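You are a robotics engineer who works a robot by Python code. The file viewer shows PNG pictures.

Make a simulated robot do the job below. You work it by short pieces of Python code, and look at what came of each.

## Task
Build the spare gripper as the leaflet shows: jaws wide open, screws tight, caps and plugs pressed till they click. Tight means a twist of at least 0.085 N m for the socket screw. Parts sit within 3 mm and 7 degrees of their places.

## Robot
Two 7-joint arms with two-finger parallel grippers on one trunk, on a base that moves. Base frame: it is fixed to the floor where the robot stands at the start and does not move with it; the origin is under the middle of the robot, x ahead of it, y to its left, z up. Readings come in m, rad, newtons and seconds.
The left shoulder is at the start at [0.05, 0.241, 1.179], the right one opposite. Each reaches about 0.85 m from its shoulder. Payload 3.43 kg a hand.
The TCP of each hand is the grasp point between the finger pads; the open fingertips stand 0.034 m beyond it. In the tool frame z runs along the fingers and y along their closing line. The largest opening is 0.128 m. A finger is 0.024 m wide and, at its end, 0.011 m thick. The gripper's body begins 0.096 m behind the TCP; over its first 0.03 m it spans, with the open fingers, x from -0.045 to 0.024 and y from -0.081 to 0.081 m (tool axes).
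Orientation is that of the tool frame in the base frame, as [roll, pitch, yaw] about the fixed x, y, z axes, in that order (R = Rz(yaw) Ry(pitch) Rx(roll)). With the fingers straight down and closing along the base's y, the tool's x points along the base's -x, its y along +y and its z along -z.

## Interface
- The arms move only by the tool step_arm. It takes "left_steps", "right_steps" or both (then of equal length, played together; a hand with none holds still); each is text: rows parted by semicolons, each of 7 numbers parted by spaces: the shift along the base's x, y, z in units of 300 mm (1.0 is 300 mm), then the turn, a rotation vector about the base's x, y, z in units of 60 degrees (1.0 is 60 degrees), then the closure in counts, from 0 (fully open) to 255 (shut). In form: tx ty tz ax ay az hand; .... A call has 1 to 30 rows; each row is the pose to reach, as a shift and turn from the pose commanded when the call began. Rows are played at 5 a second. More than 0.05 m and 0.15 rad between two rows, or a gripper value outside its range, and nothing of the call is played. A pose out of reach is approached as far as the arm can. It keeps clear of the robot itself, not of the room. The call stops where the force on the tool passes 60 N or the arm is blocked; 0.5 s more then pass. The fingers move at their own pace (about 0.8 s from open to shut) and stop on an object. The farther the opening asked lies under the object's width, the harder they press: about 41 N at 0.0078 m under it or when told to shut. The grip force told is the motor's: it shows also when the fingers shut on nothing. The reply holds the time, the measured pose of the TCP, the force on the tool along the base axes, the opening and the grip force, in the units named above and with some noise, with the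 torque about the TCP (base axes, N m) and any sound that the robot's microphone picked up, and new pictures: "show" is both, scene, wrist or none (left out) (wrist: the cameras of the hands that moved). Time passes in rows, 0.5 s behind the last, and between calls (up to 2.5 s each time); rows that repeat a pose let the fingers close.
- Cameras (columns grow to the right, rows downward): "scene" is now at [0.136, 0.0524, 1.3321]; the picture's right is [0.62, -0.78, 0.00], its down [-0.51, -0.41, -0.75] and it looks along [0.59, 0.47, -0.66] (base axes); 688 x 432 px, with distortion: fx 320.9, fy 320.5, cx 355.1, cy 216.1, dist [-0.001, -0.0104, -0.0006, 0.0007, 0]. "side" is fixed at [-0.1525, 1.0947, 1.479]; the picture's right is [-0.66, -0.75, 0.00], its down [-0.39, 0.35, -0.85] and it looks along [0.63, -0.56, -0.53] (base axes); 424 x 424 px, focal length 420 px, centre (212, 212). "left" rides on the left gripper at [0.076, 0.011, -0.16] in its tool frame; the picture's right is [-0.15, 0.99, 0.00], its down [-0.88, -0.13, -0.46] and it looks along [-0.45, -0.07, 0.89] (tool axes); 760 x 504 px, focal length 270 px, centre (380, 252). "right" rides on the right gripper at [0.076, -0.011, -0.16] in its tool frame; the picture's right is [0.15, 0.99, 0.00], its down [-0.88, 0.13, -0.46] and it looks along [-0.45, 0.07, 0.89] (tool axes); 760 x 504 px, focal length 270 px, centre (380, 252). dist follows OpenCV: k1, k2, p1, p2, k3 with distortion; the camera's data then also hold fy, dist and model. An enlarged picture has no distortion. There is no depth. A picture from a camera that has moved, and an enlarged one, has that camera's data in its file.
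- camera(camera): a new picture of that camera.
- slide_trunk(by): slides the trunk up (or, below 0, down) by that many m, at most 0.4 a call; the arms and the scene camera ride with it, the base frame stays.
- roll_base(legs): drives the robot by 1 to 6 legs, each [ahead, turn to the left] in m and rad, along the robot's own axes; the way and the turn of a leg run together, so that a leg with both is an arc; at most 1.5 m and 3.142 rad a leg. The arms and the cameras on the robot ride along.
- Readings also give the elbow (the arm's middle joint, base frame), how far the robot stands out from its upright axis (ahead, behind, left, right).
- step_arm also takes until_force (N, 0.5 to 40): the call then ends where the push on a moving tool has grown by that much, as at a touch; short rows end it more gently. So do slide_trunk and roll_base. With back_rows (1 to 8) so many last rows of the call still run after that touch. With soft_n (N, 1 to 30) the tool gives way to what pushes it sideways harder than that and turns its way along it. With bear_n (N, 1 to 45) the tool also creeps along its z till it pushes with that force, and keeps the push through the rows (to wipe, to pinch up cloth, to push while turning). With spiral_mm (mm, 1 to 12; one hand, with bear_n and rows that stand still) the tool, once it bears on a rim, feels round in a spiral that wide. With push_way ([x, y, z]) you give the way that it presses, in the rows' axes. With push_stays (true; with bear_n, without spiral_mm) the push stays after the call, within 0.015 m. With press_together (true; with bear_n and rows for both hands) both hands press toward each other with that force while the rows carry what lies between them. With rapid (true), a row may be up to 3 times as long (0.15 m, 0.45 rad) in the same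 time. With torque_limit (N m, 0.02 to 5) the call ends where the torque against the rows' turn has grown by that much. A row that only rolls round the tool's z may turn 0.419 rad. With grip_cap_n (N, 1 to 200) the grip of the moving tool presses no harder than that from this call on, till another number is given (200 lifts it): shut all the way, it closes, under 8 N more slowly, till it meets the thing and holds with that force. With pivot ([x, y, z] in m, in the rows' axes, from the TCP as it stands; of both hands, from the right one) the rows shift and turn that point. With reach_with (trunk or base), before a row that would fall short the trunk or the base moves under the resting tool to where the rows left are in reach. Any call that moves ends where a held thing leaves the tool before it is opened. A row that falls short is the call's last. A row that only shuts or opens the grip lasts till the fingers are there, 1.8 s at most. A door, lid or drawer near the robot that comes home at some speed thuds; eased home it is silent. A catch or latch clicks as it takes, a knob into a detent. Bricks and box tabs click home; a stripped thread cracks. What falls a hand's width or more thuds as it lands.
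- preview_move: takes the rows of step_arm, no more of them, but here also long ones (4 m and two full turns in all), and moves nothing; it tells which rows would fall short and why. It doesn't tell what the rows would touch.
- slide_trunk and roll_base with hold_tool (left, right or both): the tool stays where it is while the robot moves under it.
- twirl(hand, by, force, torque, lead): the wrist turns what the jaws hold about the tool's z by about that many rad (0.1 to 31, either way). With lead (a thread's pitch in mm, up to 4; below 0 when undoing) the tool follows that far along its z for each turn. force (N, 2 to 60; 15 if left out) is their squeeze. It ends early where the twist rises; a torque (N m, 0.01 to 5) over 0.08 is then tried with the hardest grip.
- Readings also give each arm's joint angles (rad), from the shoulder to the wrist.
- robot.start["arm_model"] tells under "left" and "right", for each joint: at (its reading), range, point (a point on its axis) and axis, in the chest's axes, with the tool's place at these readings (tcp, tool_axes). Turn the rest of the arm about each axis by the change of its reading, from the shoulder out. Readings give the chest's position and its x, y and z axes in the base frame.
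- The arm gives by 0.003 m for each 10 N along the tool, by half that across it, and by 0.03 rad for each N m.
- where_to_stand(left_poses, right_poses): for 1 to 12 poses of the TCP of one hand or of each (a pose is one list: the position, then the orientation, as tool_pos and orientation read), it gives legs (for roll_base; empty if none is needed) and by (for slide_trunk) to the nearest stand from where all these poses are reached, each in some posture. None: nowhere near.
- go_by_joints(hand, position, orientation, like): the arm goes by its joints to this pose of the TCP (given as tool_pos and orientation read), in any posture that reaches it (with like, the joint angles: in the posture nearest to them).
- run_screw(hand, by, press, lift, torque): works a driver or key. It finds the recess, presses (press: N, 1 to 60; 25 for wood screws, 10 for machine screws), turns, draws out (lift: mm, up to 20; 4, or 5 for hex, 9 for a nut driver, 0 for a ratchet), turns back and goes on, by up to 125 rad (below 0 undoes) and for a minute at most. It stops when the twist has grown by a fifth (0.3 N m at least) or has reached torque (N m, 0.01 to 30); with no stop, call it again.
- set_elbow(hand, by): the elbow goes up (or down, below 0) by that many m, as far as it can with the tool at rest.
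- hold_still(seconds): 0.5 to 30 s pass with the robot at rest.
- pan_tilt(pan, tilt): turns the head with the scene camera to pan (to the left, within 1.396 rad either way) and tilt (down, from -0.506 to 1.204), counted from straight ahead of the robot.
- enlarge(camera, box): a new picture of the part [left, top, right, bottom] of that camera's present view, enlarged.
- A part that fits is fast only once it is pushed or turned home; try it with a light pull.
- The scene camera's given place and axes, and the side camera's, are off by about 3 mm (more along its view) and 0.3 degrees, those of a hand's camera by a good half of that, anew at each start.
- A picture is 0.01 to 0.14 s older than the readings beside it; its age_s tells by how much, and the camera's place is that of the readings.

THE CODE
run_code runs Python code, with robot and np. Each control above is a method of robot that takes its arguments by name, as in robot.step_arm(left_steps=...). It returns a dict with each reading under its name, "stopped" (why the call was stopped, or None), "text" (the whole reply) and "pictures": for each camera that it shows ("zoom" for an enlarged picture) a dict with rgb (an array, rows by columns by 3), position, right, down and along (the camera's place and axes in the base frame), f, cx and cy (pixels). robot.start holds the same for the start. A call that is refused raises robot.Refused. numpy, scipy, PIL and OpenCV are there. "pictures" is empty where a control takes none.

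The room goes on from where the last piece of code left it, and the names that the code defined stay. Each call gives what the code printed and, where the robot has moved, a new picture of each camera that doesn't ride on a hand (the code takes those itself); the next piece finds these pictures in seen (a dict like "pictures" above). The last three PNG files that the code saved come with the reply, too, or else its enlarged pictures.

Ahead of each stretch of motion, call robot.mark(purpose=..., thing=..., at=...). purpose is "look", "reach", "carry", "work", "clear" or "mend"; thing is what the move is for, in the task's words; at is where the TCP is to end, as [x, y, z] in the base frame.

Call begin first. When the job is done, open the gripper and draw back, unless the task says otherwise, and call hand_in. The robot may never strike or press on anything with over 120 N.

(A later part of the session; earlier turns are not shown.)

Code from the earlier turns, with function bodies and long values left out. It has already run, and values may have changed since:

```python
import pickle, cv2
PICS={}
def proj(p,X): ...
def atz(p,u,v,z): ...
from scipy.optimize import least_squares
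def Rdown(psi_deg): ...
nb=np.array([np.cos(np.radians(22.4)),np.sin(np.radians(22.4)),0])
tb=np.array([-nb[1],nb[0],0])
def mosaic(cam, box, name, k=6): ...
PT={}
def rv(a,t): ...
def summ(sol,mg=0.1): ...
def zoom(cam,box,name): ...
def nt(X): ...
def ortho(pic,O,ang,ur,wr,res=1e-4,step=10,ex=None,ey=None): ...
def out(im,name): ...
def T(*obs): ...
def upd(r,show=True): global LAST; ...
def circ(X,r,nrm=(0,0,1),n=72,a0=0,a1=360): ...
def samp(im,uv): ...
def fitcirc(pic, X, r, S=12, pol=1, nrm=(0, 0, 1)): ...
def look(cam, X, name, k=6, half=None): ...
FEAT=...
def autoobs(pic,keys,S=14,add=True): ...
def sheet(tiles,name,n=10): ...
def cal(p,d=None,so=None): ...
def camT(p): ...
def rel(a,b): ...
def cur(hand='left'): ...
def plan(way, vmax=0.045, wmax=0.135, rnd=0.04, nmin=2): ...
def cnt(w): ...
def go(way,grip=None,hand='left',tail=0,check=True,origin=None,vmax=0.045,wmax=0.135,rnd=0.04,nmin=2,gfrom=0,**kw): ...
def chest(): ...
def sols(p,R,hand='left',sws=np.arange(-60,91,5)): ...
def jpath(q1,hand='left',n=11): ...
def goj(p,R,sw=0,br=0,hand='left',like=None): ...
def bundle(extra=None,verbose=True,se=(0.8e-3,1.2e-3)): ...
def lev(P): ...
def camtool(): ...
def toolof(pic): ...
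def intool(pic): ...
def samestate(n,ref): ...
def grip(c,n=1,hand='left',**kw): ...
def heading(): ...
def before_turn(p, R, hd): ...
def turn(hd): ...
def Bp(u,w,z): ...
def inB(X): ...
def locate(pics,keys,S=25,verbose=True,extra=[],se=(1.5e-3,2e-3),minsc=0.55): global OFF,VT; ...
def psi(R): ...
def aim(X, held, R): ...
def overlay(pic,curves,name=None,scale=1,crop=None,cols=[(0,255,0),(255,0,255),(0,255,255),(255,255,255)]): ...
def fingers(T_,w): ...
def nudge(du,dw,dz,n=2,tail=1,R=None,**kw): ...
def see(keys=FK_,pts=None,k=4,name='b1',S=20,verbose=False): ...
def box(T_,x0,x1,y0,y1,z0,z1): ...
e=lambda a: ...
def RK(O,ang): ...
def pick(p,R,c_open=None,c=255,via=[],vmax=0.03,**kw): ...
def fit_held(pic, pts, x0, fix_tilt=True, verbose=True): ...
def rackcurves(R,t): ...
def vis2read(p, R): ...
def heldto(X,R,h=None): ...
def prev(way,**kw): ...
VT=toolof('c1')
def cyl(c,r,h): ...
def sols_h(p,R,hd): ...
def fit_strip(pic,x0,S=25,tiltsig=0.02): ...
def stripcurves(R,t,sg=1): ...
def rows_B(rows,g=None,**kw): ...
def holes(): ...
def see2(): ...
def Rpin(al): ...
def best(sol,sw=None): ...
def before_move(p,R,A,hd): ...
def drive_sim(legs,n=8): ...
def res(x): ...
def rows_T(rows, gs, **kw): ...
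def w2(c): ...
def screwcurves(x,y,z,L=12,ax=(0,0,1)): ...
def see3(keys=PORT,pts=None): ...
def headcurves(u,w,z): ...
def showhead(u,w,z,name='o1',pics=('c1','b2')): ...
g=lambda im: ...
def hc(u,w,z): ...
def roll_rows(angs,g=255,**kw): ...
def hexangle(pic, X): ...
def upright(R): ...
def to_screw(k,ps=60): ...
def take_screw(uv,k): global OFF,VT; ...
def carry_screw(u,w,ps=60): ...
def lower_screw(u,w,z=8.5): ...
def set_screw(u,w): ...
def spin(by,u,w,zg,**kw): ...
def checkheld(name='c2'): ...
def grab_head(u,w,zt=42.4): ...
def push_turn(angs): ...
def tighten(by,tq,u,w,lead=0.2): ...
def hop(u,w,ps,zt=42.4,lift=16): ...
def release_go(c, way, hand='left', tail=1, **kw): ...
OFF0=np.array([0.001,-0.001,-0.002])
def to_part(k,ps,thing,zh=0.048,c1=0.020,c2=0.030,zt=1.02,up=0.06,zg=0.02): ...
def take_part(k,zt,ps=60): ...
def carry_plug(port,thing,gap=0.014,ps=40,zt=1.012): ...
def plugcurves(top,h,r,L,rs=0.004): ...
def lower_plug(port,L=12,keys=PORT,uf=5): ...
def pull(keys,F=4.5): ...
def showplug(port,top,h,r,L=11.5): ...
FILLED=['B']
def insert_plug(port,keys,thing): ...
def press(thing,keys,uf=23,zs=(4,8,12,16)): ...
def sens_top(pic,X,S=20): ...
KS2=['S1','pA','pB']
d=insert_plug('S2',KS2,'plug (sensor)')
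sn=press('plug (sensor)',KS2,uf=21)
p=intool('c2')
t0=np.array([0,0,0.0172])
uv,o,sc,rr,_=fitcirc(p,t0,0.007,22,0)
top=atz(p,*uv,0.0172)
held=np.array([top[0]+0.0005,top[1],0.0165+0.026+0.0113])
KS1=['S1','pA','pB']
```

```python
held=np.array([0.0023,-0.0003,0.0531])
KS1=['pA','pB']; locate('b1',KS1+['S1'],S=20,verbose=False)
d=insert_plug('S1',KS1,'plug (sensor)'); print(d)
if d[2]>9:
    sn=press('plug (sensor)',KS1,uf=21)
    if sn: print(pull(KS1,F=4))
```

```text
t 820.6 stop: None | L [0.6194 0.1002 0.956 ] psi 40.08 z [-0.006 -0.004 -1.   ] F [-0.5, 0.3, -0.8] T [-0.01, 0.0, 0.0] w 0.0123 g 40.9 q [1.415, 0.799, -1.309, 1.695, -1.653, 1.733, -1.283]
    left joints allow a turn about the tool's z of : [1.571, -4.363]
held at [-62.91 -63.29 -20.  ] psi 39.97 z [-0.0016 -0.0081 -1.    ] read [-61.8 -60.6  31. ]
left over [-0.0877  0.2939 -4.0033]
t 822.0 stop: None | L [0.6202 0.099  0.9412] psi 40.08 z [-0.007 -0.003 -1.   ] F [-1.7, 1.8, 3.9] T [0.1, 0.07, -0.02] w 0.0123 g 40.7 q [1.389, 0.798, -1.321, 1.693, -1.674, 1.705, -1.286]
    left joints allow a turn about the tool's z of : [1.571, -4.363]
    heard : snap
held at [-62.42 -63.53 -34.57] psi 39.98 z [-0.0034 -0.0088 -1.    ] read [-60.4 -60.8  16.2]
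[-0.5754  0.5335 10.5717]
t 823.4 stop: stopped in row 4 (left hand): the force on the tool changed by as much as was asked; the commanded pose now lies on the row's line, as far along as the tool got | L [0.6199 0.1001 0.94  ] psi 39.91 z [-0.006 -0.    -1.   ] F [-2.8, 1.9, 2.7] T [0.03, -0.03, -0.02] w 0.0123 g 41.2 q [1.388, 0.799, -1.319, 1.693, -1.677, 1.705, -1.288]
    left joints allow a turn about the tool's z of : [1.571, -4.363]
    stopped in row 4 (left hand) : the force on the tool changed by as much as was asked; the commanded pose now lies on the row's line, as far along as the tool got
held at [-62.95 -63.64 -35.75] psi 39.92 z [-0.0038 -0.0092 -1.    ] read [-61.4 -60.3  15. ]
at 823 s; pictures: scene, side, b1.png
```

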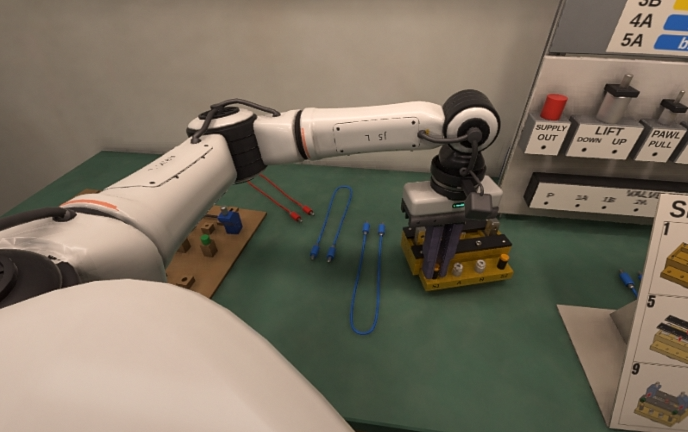

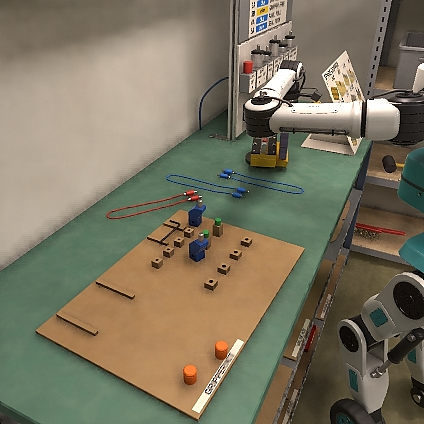

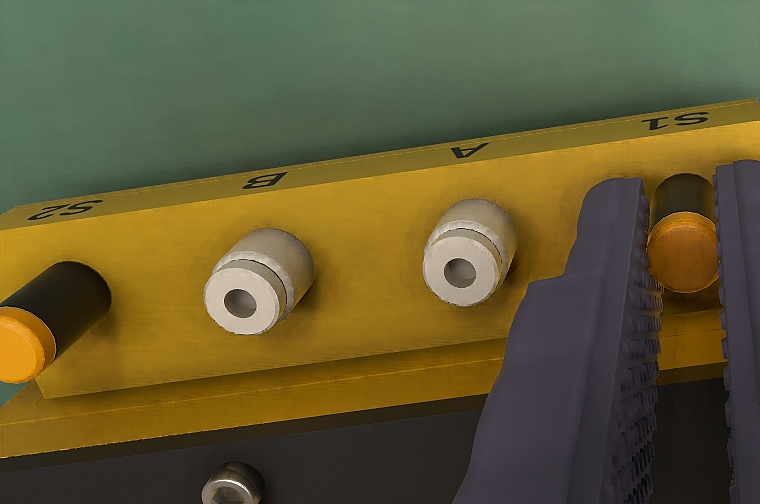

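```python
print(pull(KS1,F=4)); FILLED.append('S1')
def row(names,h=430): return np.hstack([cv2.resize(PICS[n]['rgb'],(int(PICS[n]['rgb'].shape[1]*h/PICS[n]['rgb'].shape[0]),h),interpolation=cv2.INTER_CUBIC) for n in names])
out(np.vstack([row(['blue1L','blue1H','blue1S']),row(['blue2L','blue2H','blue2S'])]),'o1')
```

```text
t 824.1 stop: None | L [0.6199 0.1001 0.94  ] psi 40.14 z [-0.005  0.    -1.   ] F [-1.6, 1.6, -6.2] T [0.03, -0.12, -0.05] w 0.0123 g 41.1 q [1.388, 0.799, -1.319, 1.698, -1.677, 1.705, -1.285]
    left joints allow a turn about the tool's z of : [1.571, -4.363]
held at [-62.95 -63.62 -35.78] psi 39.97 z [-0.0039 -0.0087 -1.    ] read [-61.4 -60.3  15. ]
asked 4.0 rise -0.04 Fz -6.2 None
True
at 824 s; pictures: scene, side, b1.png, o1.png
```

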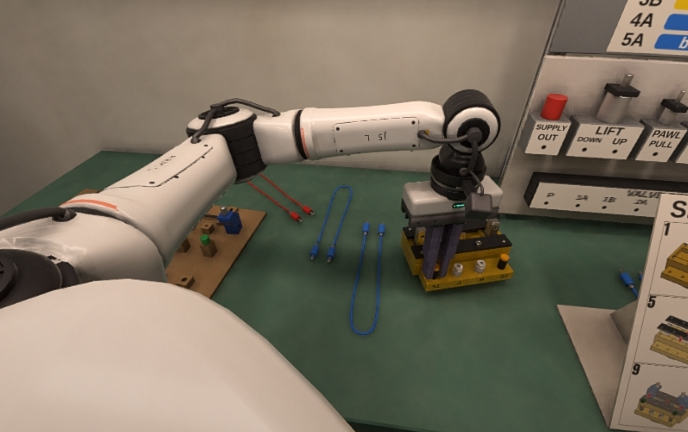

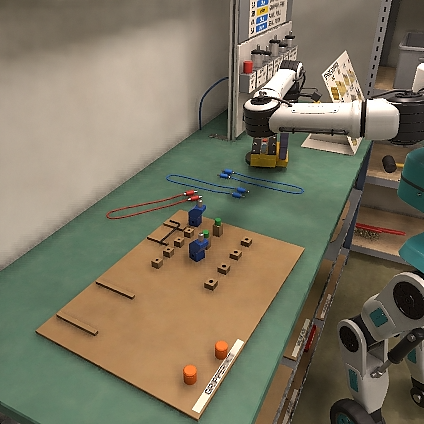

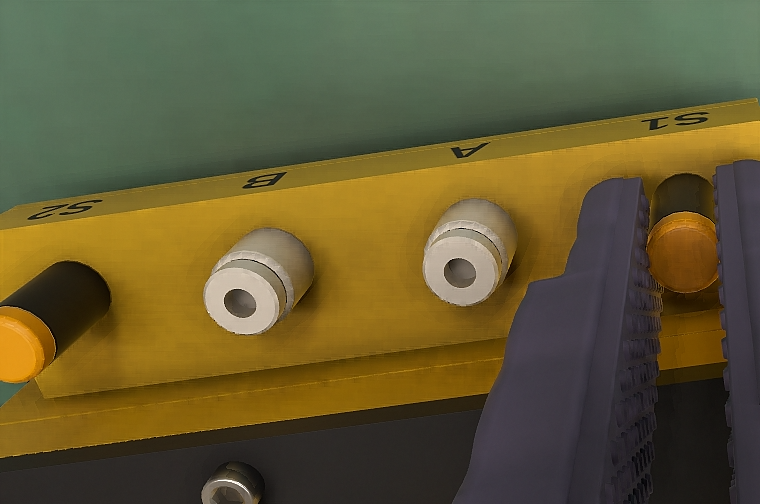

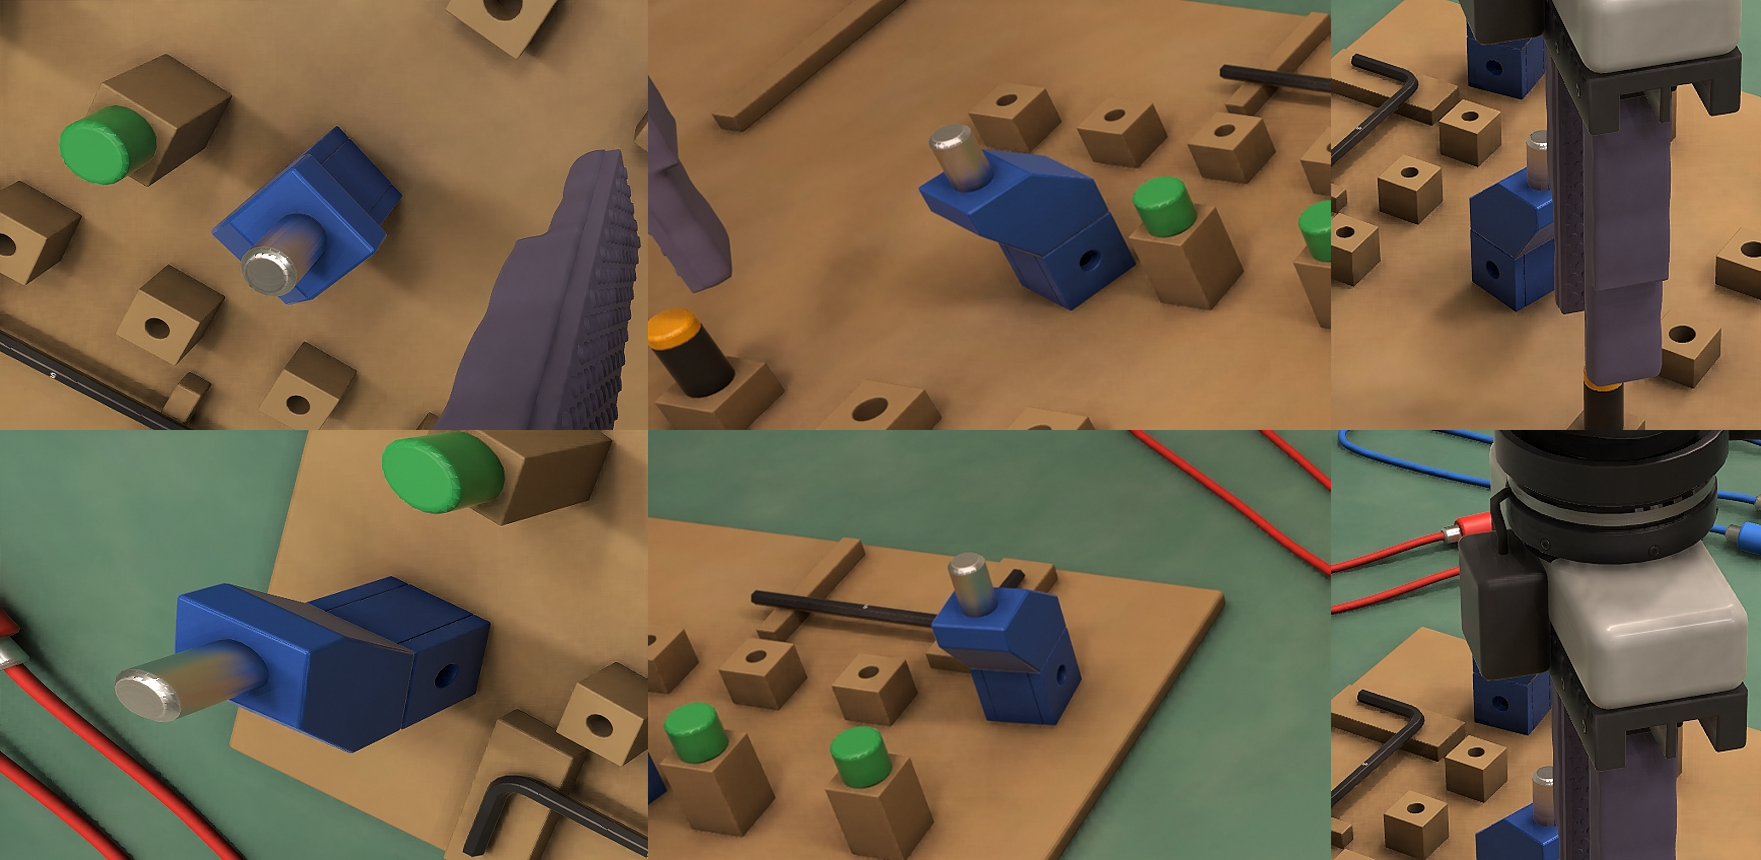

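```python
for k in ('blue1','blue2'): look('side',PT[k]-[0,0,0.035],k+'S')
def crop(n,X,hw,hh,sc):
    p=cal(n); c=np.round(proj(p,X)); o=c-[hw,hh]; M=np.array([[1,0,-o[0]],[0,1,-o[1]]],float)
    im=cv2.resize(cv2.warpAffine(p['rgb'],M,(2*hw,2*hh)),None,fx=sc,fy=sc,interpolation=cv2.INTER_CUBIC)
    return (255*(im/255.)**0.6).astype(np.uint8),o
CR={}
for k in ('blue1','blue2'):
    ims=[]
    for s,hw,hh,sc in (('L',150 if k=='blue1' else 250,150 if k=='blue1' else 150,2),('H',150,150,2),('S',75,100,3)):
        im,o=crop(k+s,PT[k]-[0,0,0.035]+([0.007,-0.0,0] if s!='L' else [0,0,0.005]),hw,hh,sc); CR[k+s]=(o,sc,sum(i.shape[1] for i in ims)); ims.append(im)
    out(np.hstack(ims),'o1' if k=='blue1' else 'o2')
print(CR)
```

```text
{'blue1L': (array([226., 106.]), 2, 0), 'blue1H': (array([216.,  55.]), 2, 600), 'blue1S': (array([123., 106.]), 3, 1200), 'blue2L': (array([ 92., 107.]), 2, 0), 'blue2H': (array([210.,  53.]), 2, 1000), 'blue2S': (array([125., 105.]), 3, 1600)}
at 824 s; pictures: blue1S.png, blue2S.png, o1.png
```

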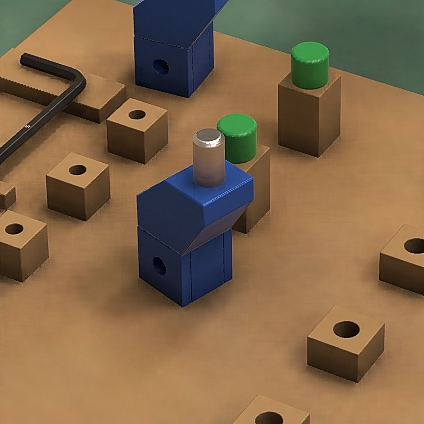

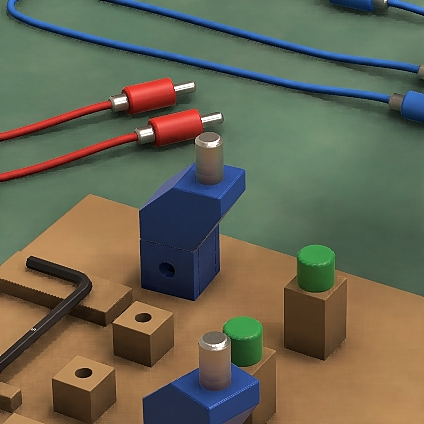

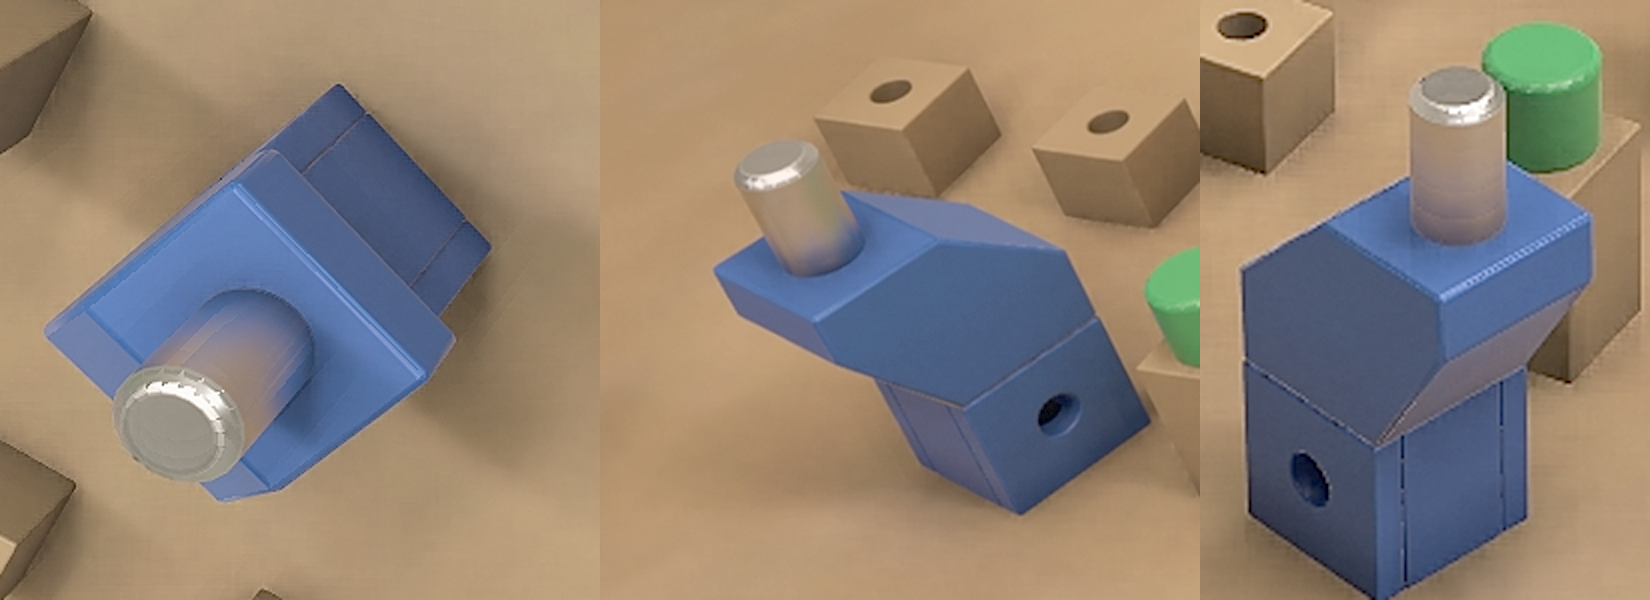

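View /workdir/runs/start0/o2.png

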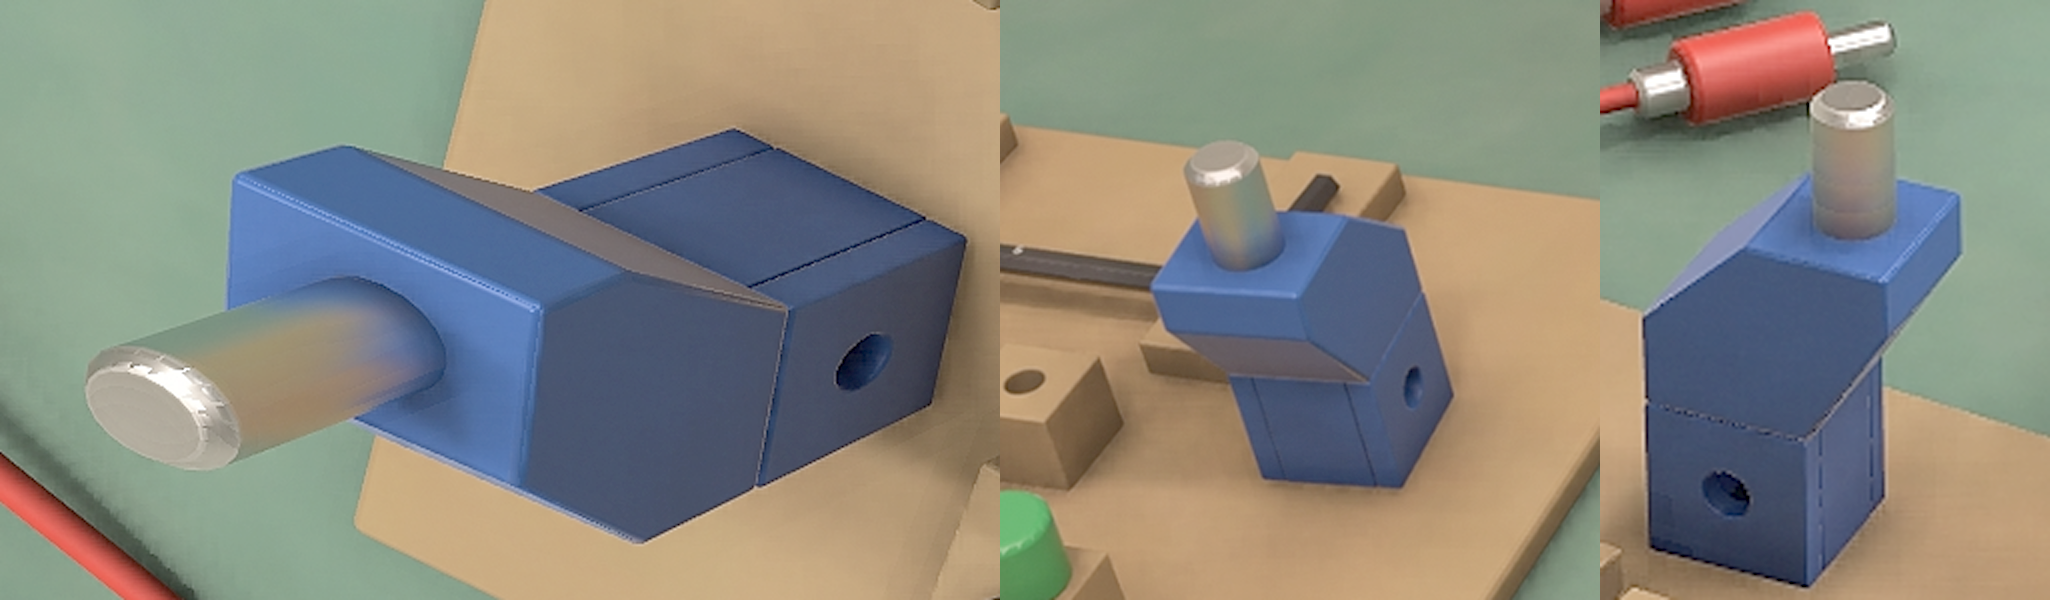

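```python
OB={'blue1H':{'B0+':(1150,424),'F0+':(1020,514),'F0-':(920,463),'F1+':(965,406),'B1+':(1097,318),'B2+':(1062,251),'Tb+':(936,239),'Tf+':(817,321),'Tf-':(714,268),'Fl+':(838,361),'Fl-':(740,313),'ho+':(1060,415),'pt0':(776,157)},
'blue1S':{'B0-':(1249,517),'F0+':(1528,519),'F1-':(1378,445),'B1-':(1246,362),'B2-':(1242,268),'Tb-':(1330,221),'Tf-':(1440,298),'Tf+':(1590,214),'Fl-':(1442,362),'ho-':(1311,479),'pt0':(1457,87)},
'blue1L':{'F0+':(337,84),'F0-':(491,246),'Tf+':(236,184),'Tf-':(425,378),'Fl+':(273,149),'Fl-':(455,338),'Tb+':(80,308),'B2+':(45,333),'Tb-':(278,490),'B2-':(226,502),'pt0':(173,430)},
'blue2H':{'F0+':(1402,487),'F0-':(1263,479),'B0+':(1453,396),'F1+':(1369,382),'B1+':(1423,292),'B2+':(1405,229),'Tb+':(1344,214),'Tf+':(1298,295),'Tf-':(1152,287),'Fl+':(1311,339),'Fl-':(1169,330),'ho+':(1414,387),'pt0':(1220,157)},
'blue2S':{'B0-':(1651,549),'F0-':(1809,587),'F0+':(1885,496),'F1-':(1806,438),'B1-':(1647,402),'B2-':(1644,316),'Tb-':(1750,248),'Tf-':(1885,281),'Tf+':(1961,195),'Fl-':(1888,338),'ho-':(1727,495),'pt0':(1852,97)},
'blue2L':{'F0-':(966,238),'F0+':(735,128),'B0-':(931,404),'F1-':(789,310),'B1-':(758,487),'B2-':(641,543),'Tb-':(523,487),'Tf-':(542,308),'Tf+':(234,176),'Fl-':(627,272),'Fl+':(347,146),'ho-':(865,361),'pt0':(147,408)}}
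def bv(nm,s):
    A,W,h1,h2,a1,a2,H,h3,hh,ap,Hp=s; b={'+':W,'-':-W,'0':0}[nm[2]]
    a,z={'F0':(A,0),'B0':(-A,0),'F1':(A,h1),'B1':(-A,h1),'B2':(-A,h2),'Tb':(a1,H),'Tf':(a2,H),'Fl':(a2,h3),'ho':(0,hh),'pt':(ap,Hp)}[nm[:2]]
    return np.array([a,b,z])
def Rz_(d): return rv([0,0,1.],np.radians(d))
def res(x):
    s=x[:11]; r=[]
    for j,(n,o) in enumerate(OB.items()):
        i=0 if n[4]=='1' else 1; px,py,an=x[11+3*i:14+3*i]; off=x[17+2*j:19+2*j]; p=cal(n); O,sc,x0=CR[n]
        for nm,uv in o.items():
            X=np.array([px,py,869.3])/1000+Rz_(an)@bv(nm,s)/1000
            r+=list((proj(p,X)+off-(O+(np.array(uv)-[x0,0]+0.5)/sc))/0.7)
    return np.r_[r,x[17:]/2.5]
x0=np.r_[13,13,26,41,4,26,53,43,13,15,74, 443,609,180, 554.5,521.5,203, np.zeros(12)]
sol=least_squares(res,x0,loss='soft_l1'); x=sol.x; print('A,W,h1,h2,a1,a2,H,h3,hh,ap,Hp',x[:11].round(2)); print(x[11:17].round(2),x[17:].round(1),np.sqrt((res(x)[:-12]**2).mean())*0.7)
BS=x[:11].copy(); BP={'blue1':(np.r_[x[11:13]/1000,0.8693],x[13]),'blue2':(np.r_[x[14:16]/1000,0.8693],x[16])}
def bluecurves(R,t):
    prof=['F0','B0','B2','Tb','Tf','Fl','F1','F0']; f=lambda P:np.asarray(P)@R.T/1000+t
    cs=[f([bv(k+s,BS) for k in prof]) for s in '+-']+[f([bv(k+'+',BS),bv(k+'-',BS)]) for k in prof[:-1]]
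    cs+=[f(circ(bv('pt0',BS),4.8,a1=359.9))]+[f(circ(bv('ho'+s,BS),3.6,(0,1,0),a1=359.9)) for s in '+-']
    return cs
out(np.hstack([overlay(k+'L',bluecurves(Rz_(BP[k][1]),BP[k][0]),scale=2,crop=(PT[k]-[0,0,0.03],230,150),cols=[(0,255,0)]) for k in BP]),'o1')
```

```text
A,W,h1,h2,a1,a2,H,h3,hh,ap,Hp [12.58 12.79 25.14 39.83  3.87 25.52 55.33 45.61 12.65 14.99 75.6 ]
[443.36 609.03 181.75 554.29 520.84 204.58] [ 1.4  1.6  0.1  0.5  1.6 -0.2  1.7  0.2 -1.7 -0.3  2.1  1.8] 0.7877233460784853
at 824 s; pictures: o1.png
```

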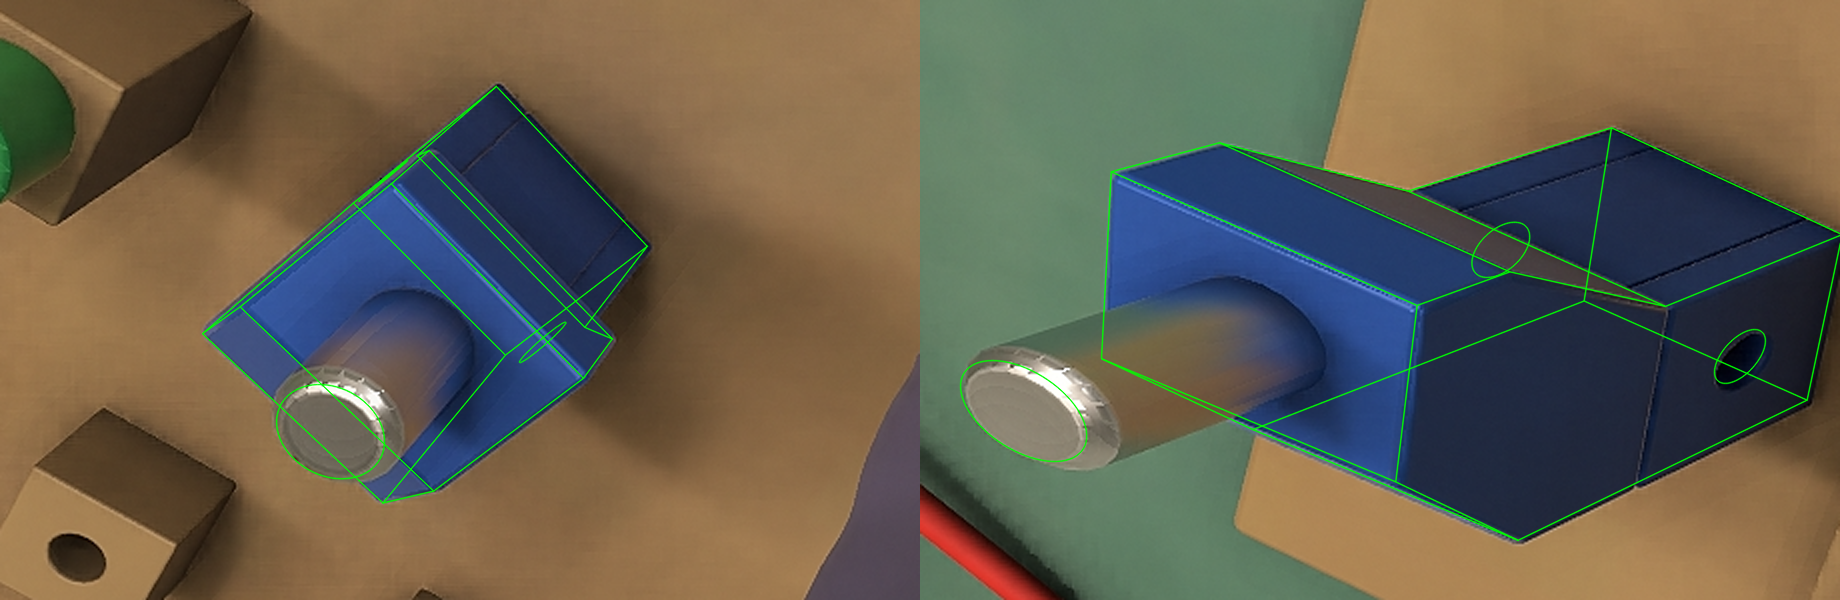

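```python
def blue_grasp(k,a=4,ztip=28):
    c,an=BP[k]; return c+e(an)*a/1000+[0,0,(ztip+36)/1000]
Xg=blue_grasp('blue1'); ps=BP['blue1'][1]; print(Xg,ps)
robot.mark(purpose='reach',thing='blue finger',at=[float(v) for v in Xg])
p0=cur()[0]; X=Xg+OFF0
release_go(cnt(0.022),[(p0+[0,0,0.065],None),(np.r_[(p0+0.06*tb)[:2],1.025],50),((np.r_[p0[:2],1.025]+np.r_[X[:2],1.025])/2,110),([X[0],X[1],1.025],ps-5),(X+[0,0,0.040],ps)],rnd=0.03,grip2=cnt(0.040),gfrom=2)
look('left',BP['blue1'][0]+[0,0,0.04],'c1',k=4)
out(overlay('c1',bluecurves(Rz_(BP['blue1'][1]),BP['blue1'][0]),scale=2,cols=[(0,255,0)]),'o1')
```

```text
[0.4394 0.6089 0.9333] 181.7506166215384
t 830.0 stop: None | L [0.4416 0.6081 0.9758] psi -178.45 z [ 0.001 -0.004 -1.   ] F [-0.8, 1.0, -0.1] T [0.0, 0.0, 0.01] w 0.0405 g 0.1 q [1.396, 2.108, -1.393, 1.628, -1.478, 1.593, -0.162]
    left joints allow a turn about the tool's z of : [2.793, -3.142]
at 830 s; pictures: scene, side, c1.png, o1.png
```

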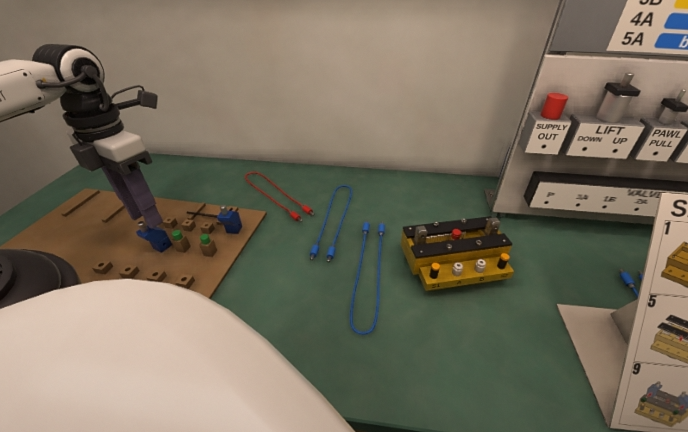

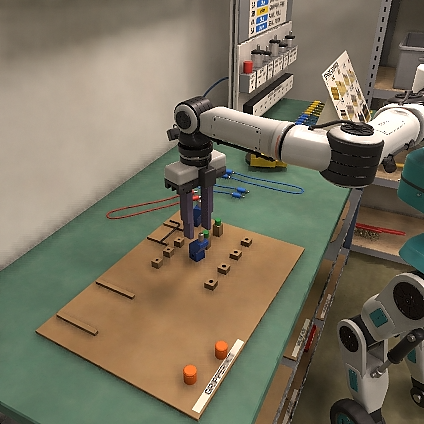

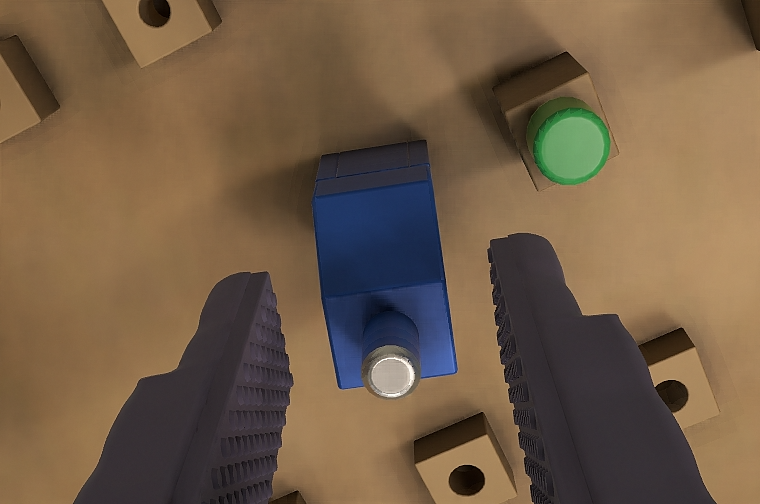

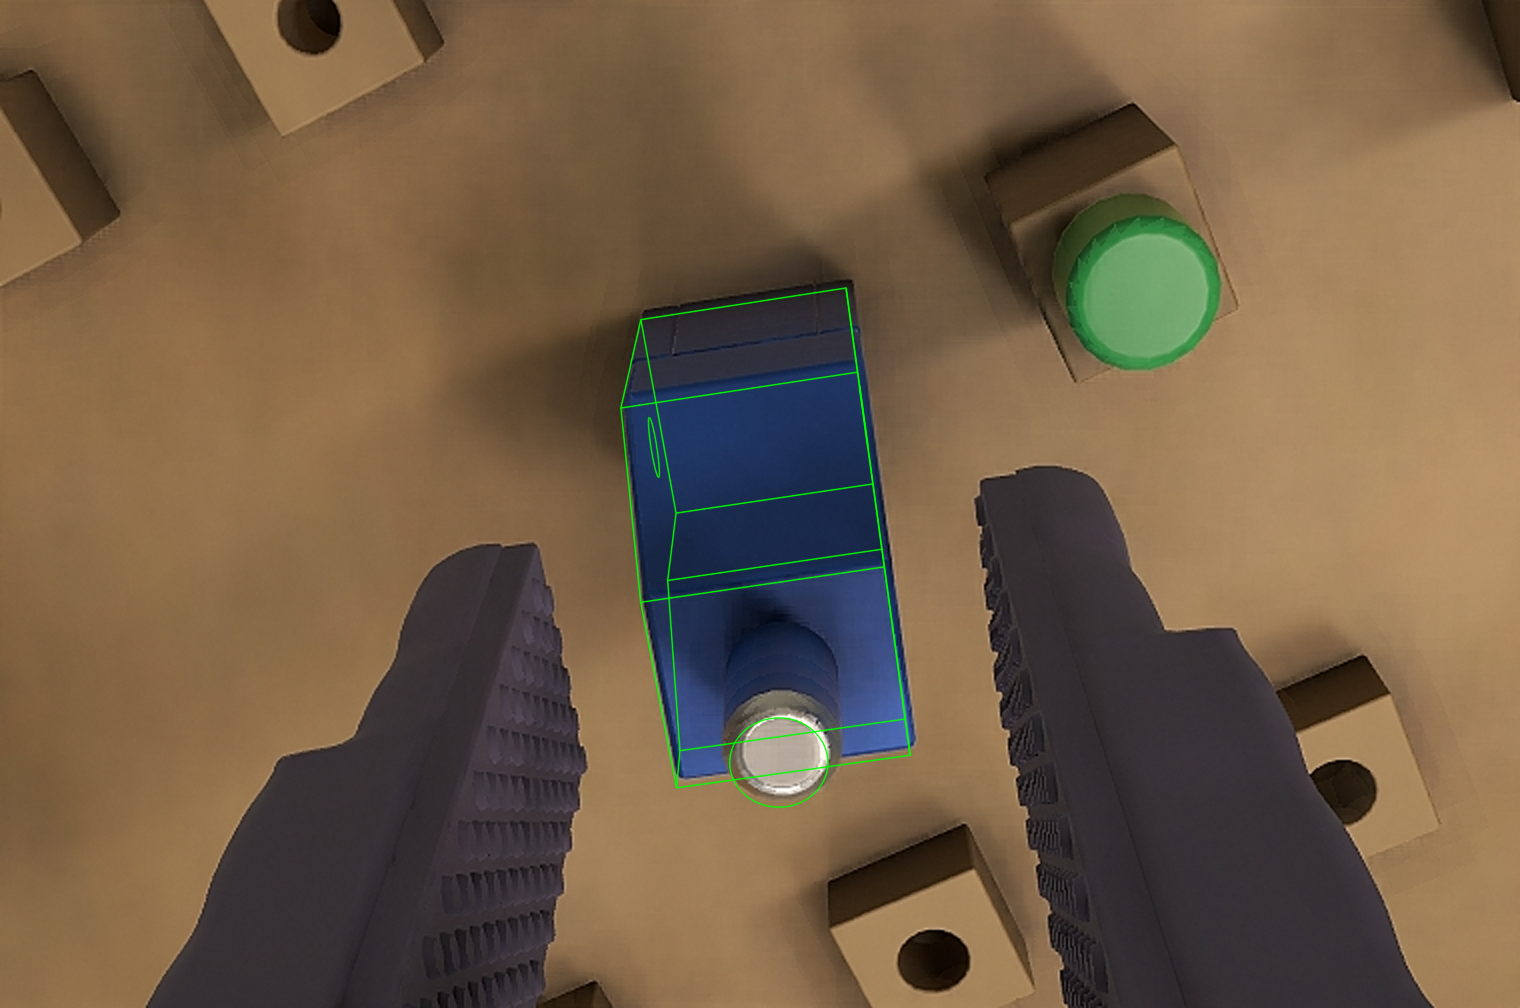

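```python
c,an=BP['blue1']; f=lambda nm:c+Rz_(an)@bv(nm,BS)/1000
ex=[('c1',f(n),np.array(uv)/2,n) for n,uv in {'B0-':(644,311),'B0+':(853,280),'Tf-':(680,778),'Tf+':(916,746),'pt0':(781,753)}.items()]
locate('c1',[],extra=ex)
p,R=vis2read(Xg,ps); pick(p,R,vmax=0.018)
look('left',cur()[0]+[0,0,-0.03],'c2',k=5)
HB=(Rdown(ps).T@Rz_(an),Rdown(ps).T@(c-Xg)); print(HB)
out(overlay(intool('c2'),bluecurves(*HB),scale=2,cols=[(0,255,0)]),'o1')
```

```text
locate left ['B0-', 'B0+', 'Tf-', 'Tf+', 'pt0'] rms 0.56 max 1.06 E [ 0.1  1.1  0.6  0.7 -2.1 -1.6]
  tool [0.4403 0.6078 0.976 ] inB [-565.89  128.18   50.98] psi 181.36 z [ 0.0028 -0.002  -1.    ] OFF [ 1.3  0.3 -0.2]
t 831.8 stop: None | L [0.4405 0.6087 0.9333] psi -178.23 z [-0.004  0.006 -1.   ] F [1.4, 1.0, 1.3] T [0.02, -0.03, 0.02] w 0.0257 g 41.4 q [1.442, 2.098, -1.55, 1.632, -1.518, 1.478, -0.152]
    left_mean force : [0.03, 0.18, 0.41]
    right_mean force : [-0.17, -0.18, 0.09]
    left joints allow a turn about the tool's z of : [2.793, -3.142]
(array([[-1.,  0.,  0.],
       [ 0.,  1.,  0.],
       [ 0.,  0., -1.]]), array([ 0.004, -0.   ,  0.064]))
at 832 s; pictures: scene, side, c2.png, o1.png
```

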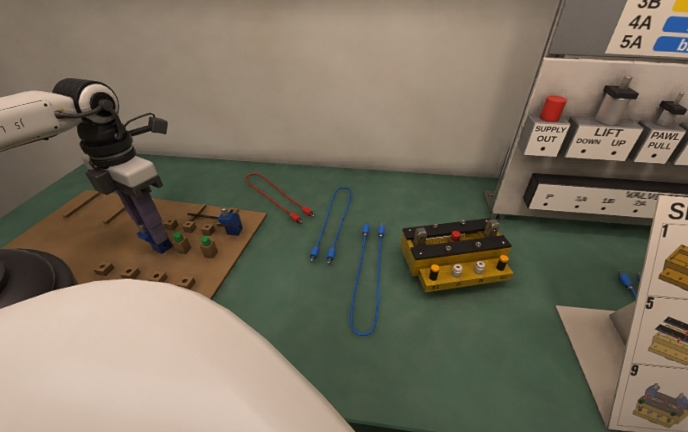

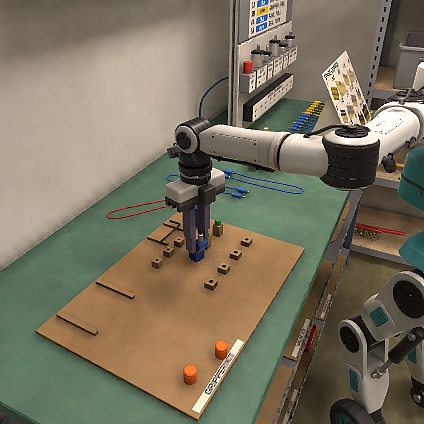

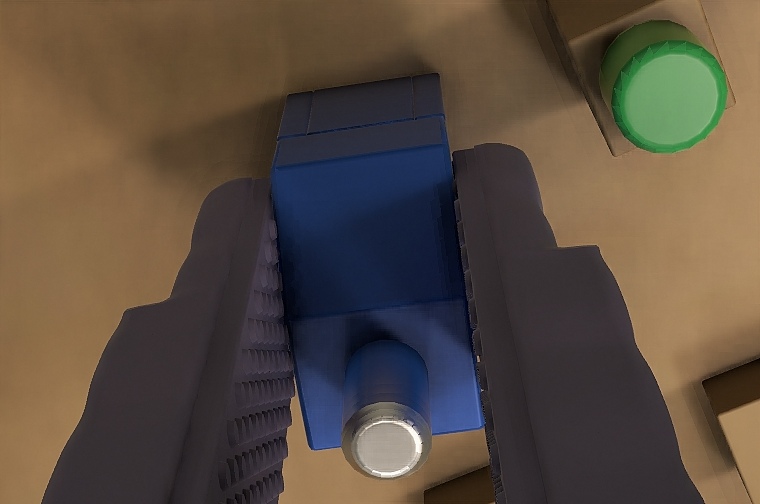

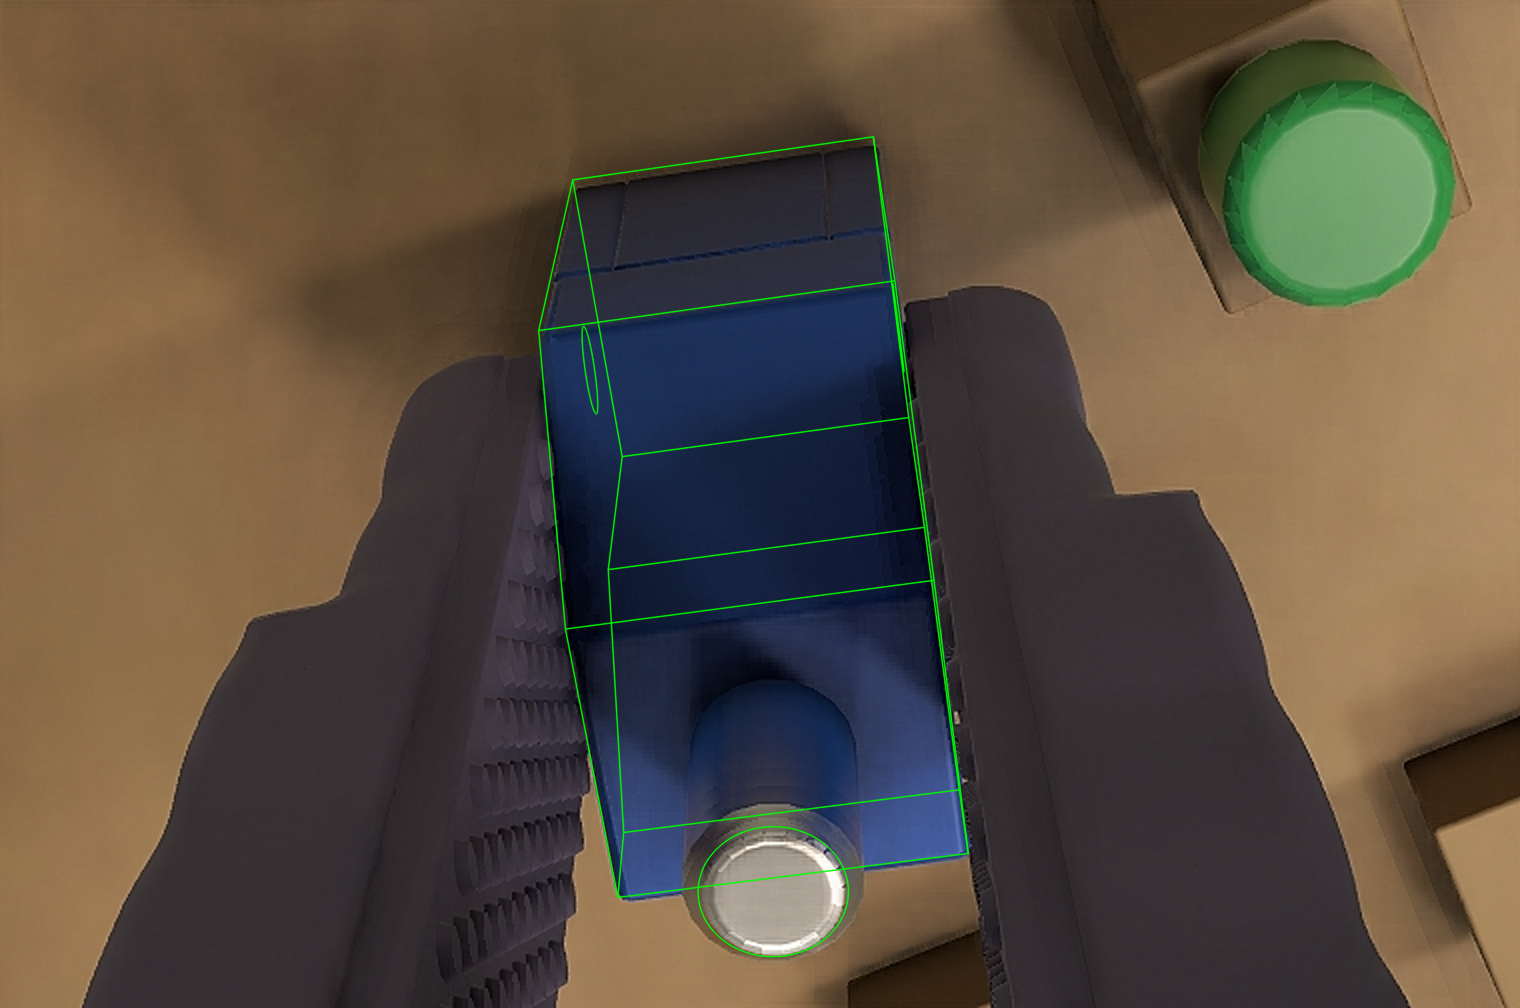

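```python
HB=fit_held('c2',[(bv(n,BS),np.array(uv)/2) for n,uv in {'B0-':(575,189),'B0+':(878,146),'Tf-':(620,900),'Tf+':(970,856),'pt0':(778,897),'B2-':(546,338),'B2+':(897,287)}.items()],HB)
held=HB[1].copy()
POST={'R':(69.3,-0.25),'L':(-69.3,0.5)}
def carry_blue(side,ps=129.96,zb=44,ps0=None):
    p0=cur()[0]; Xh=Bp(*POST[side],zb)-Rdown(ps)@held+OFF0; zt=1.048
    robot.mark(purpose='carry',thing='blue finger',at=[float(v) for v in Xh-[0,0,(zb-6.5)/1000]])
    go([(p0+[0,0,0.04],None),(np.r_[p0[:2],zt],None),(np.r_[(Xh+0.12*tb-0.01*nb)[:2],zt],ps),(np.r_[Xh[:2],zt-0.003],ps),(Xh,ps)],rnd=0.025,tail=1)
carry_blue('R')
PT['pS1']=PT['S1']+[0,0,0.0252]; PT['pS2']=PT['S2']+[0,0,0.0252]; FEAT['pS1']=FEAT['pS2']=(0.007,0)
mosaic('left',[230,40,600,330],'b1',k=4)
locate('b1',['pA','pB','pS1','pS2'],S=20)
def postcurves(side):
    u,w=POST[side]; sq=lambda h,z:np.array([Bp(u+a*h,w+b*h,z) for a,b in ((1,1),(1,-1),(-1,-1),(-1,1),(1,1))])
    return [sq(8,28.5),sq(8,-1.9),sq(6.8,31.6)]
def heldblue(): return bluecurves(VT[1]@HB[0],VT[0]+VT[1]@HB[1])
out(overlay('b1',postcurves('R')+heldblue()[:9:1],scale=1,cols=[(255,0,255)]*3+[(0,255,0)]*20),'o1')
print(inB(VT[0]+VT[1]@held))
```

```text
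held t [ 2.97  0.09 65.08] rot deg [ 0.06 -0.12  0.12] res [ 1.  -0.7 -1.1 -0.3  0.9  0.3  0.   0.7 -0.4 -0.7 -0.9 -0.3  0.5  0.9]
t 836.1 stop: None | L [0.7493 0.0391 1.0317] psi -229.90 z [ 0.003 -0.003 -1.   ] F [0.2, 0.7, -1.0] T [-0.01, 0.0, -0.01] w 0.0257 g 41.5 q [1.674, 0.314, -1.403, 0.754, -1.649, 1.775, -0.148]
    left joints allow a turn about the tool's z of : [2.793, -3.142]
locate left ['pA', 'pB', 'pS2'] rms 0.64 max 0.98 E [ 0.7  0.7  2.1  0.5 -1.8  3.3]
  tool [0.7478 0.0391 1.0317] inB [ 67.53  -1.39 106.74] psi 129.70 z [ 0.0033 -0.0066 -1.    ] OFF [ 1.5  0.  -0. ]
[70.9673 -1.6077 41.6783]
at 836 s; pictures: scene, side, b1.png, o1.png
```

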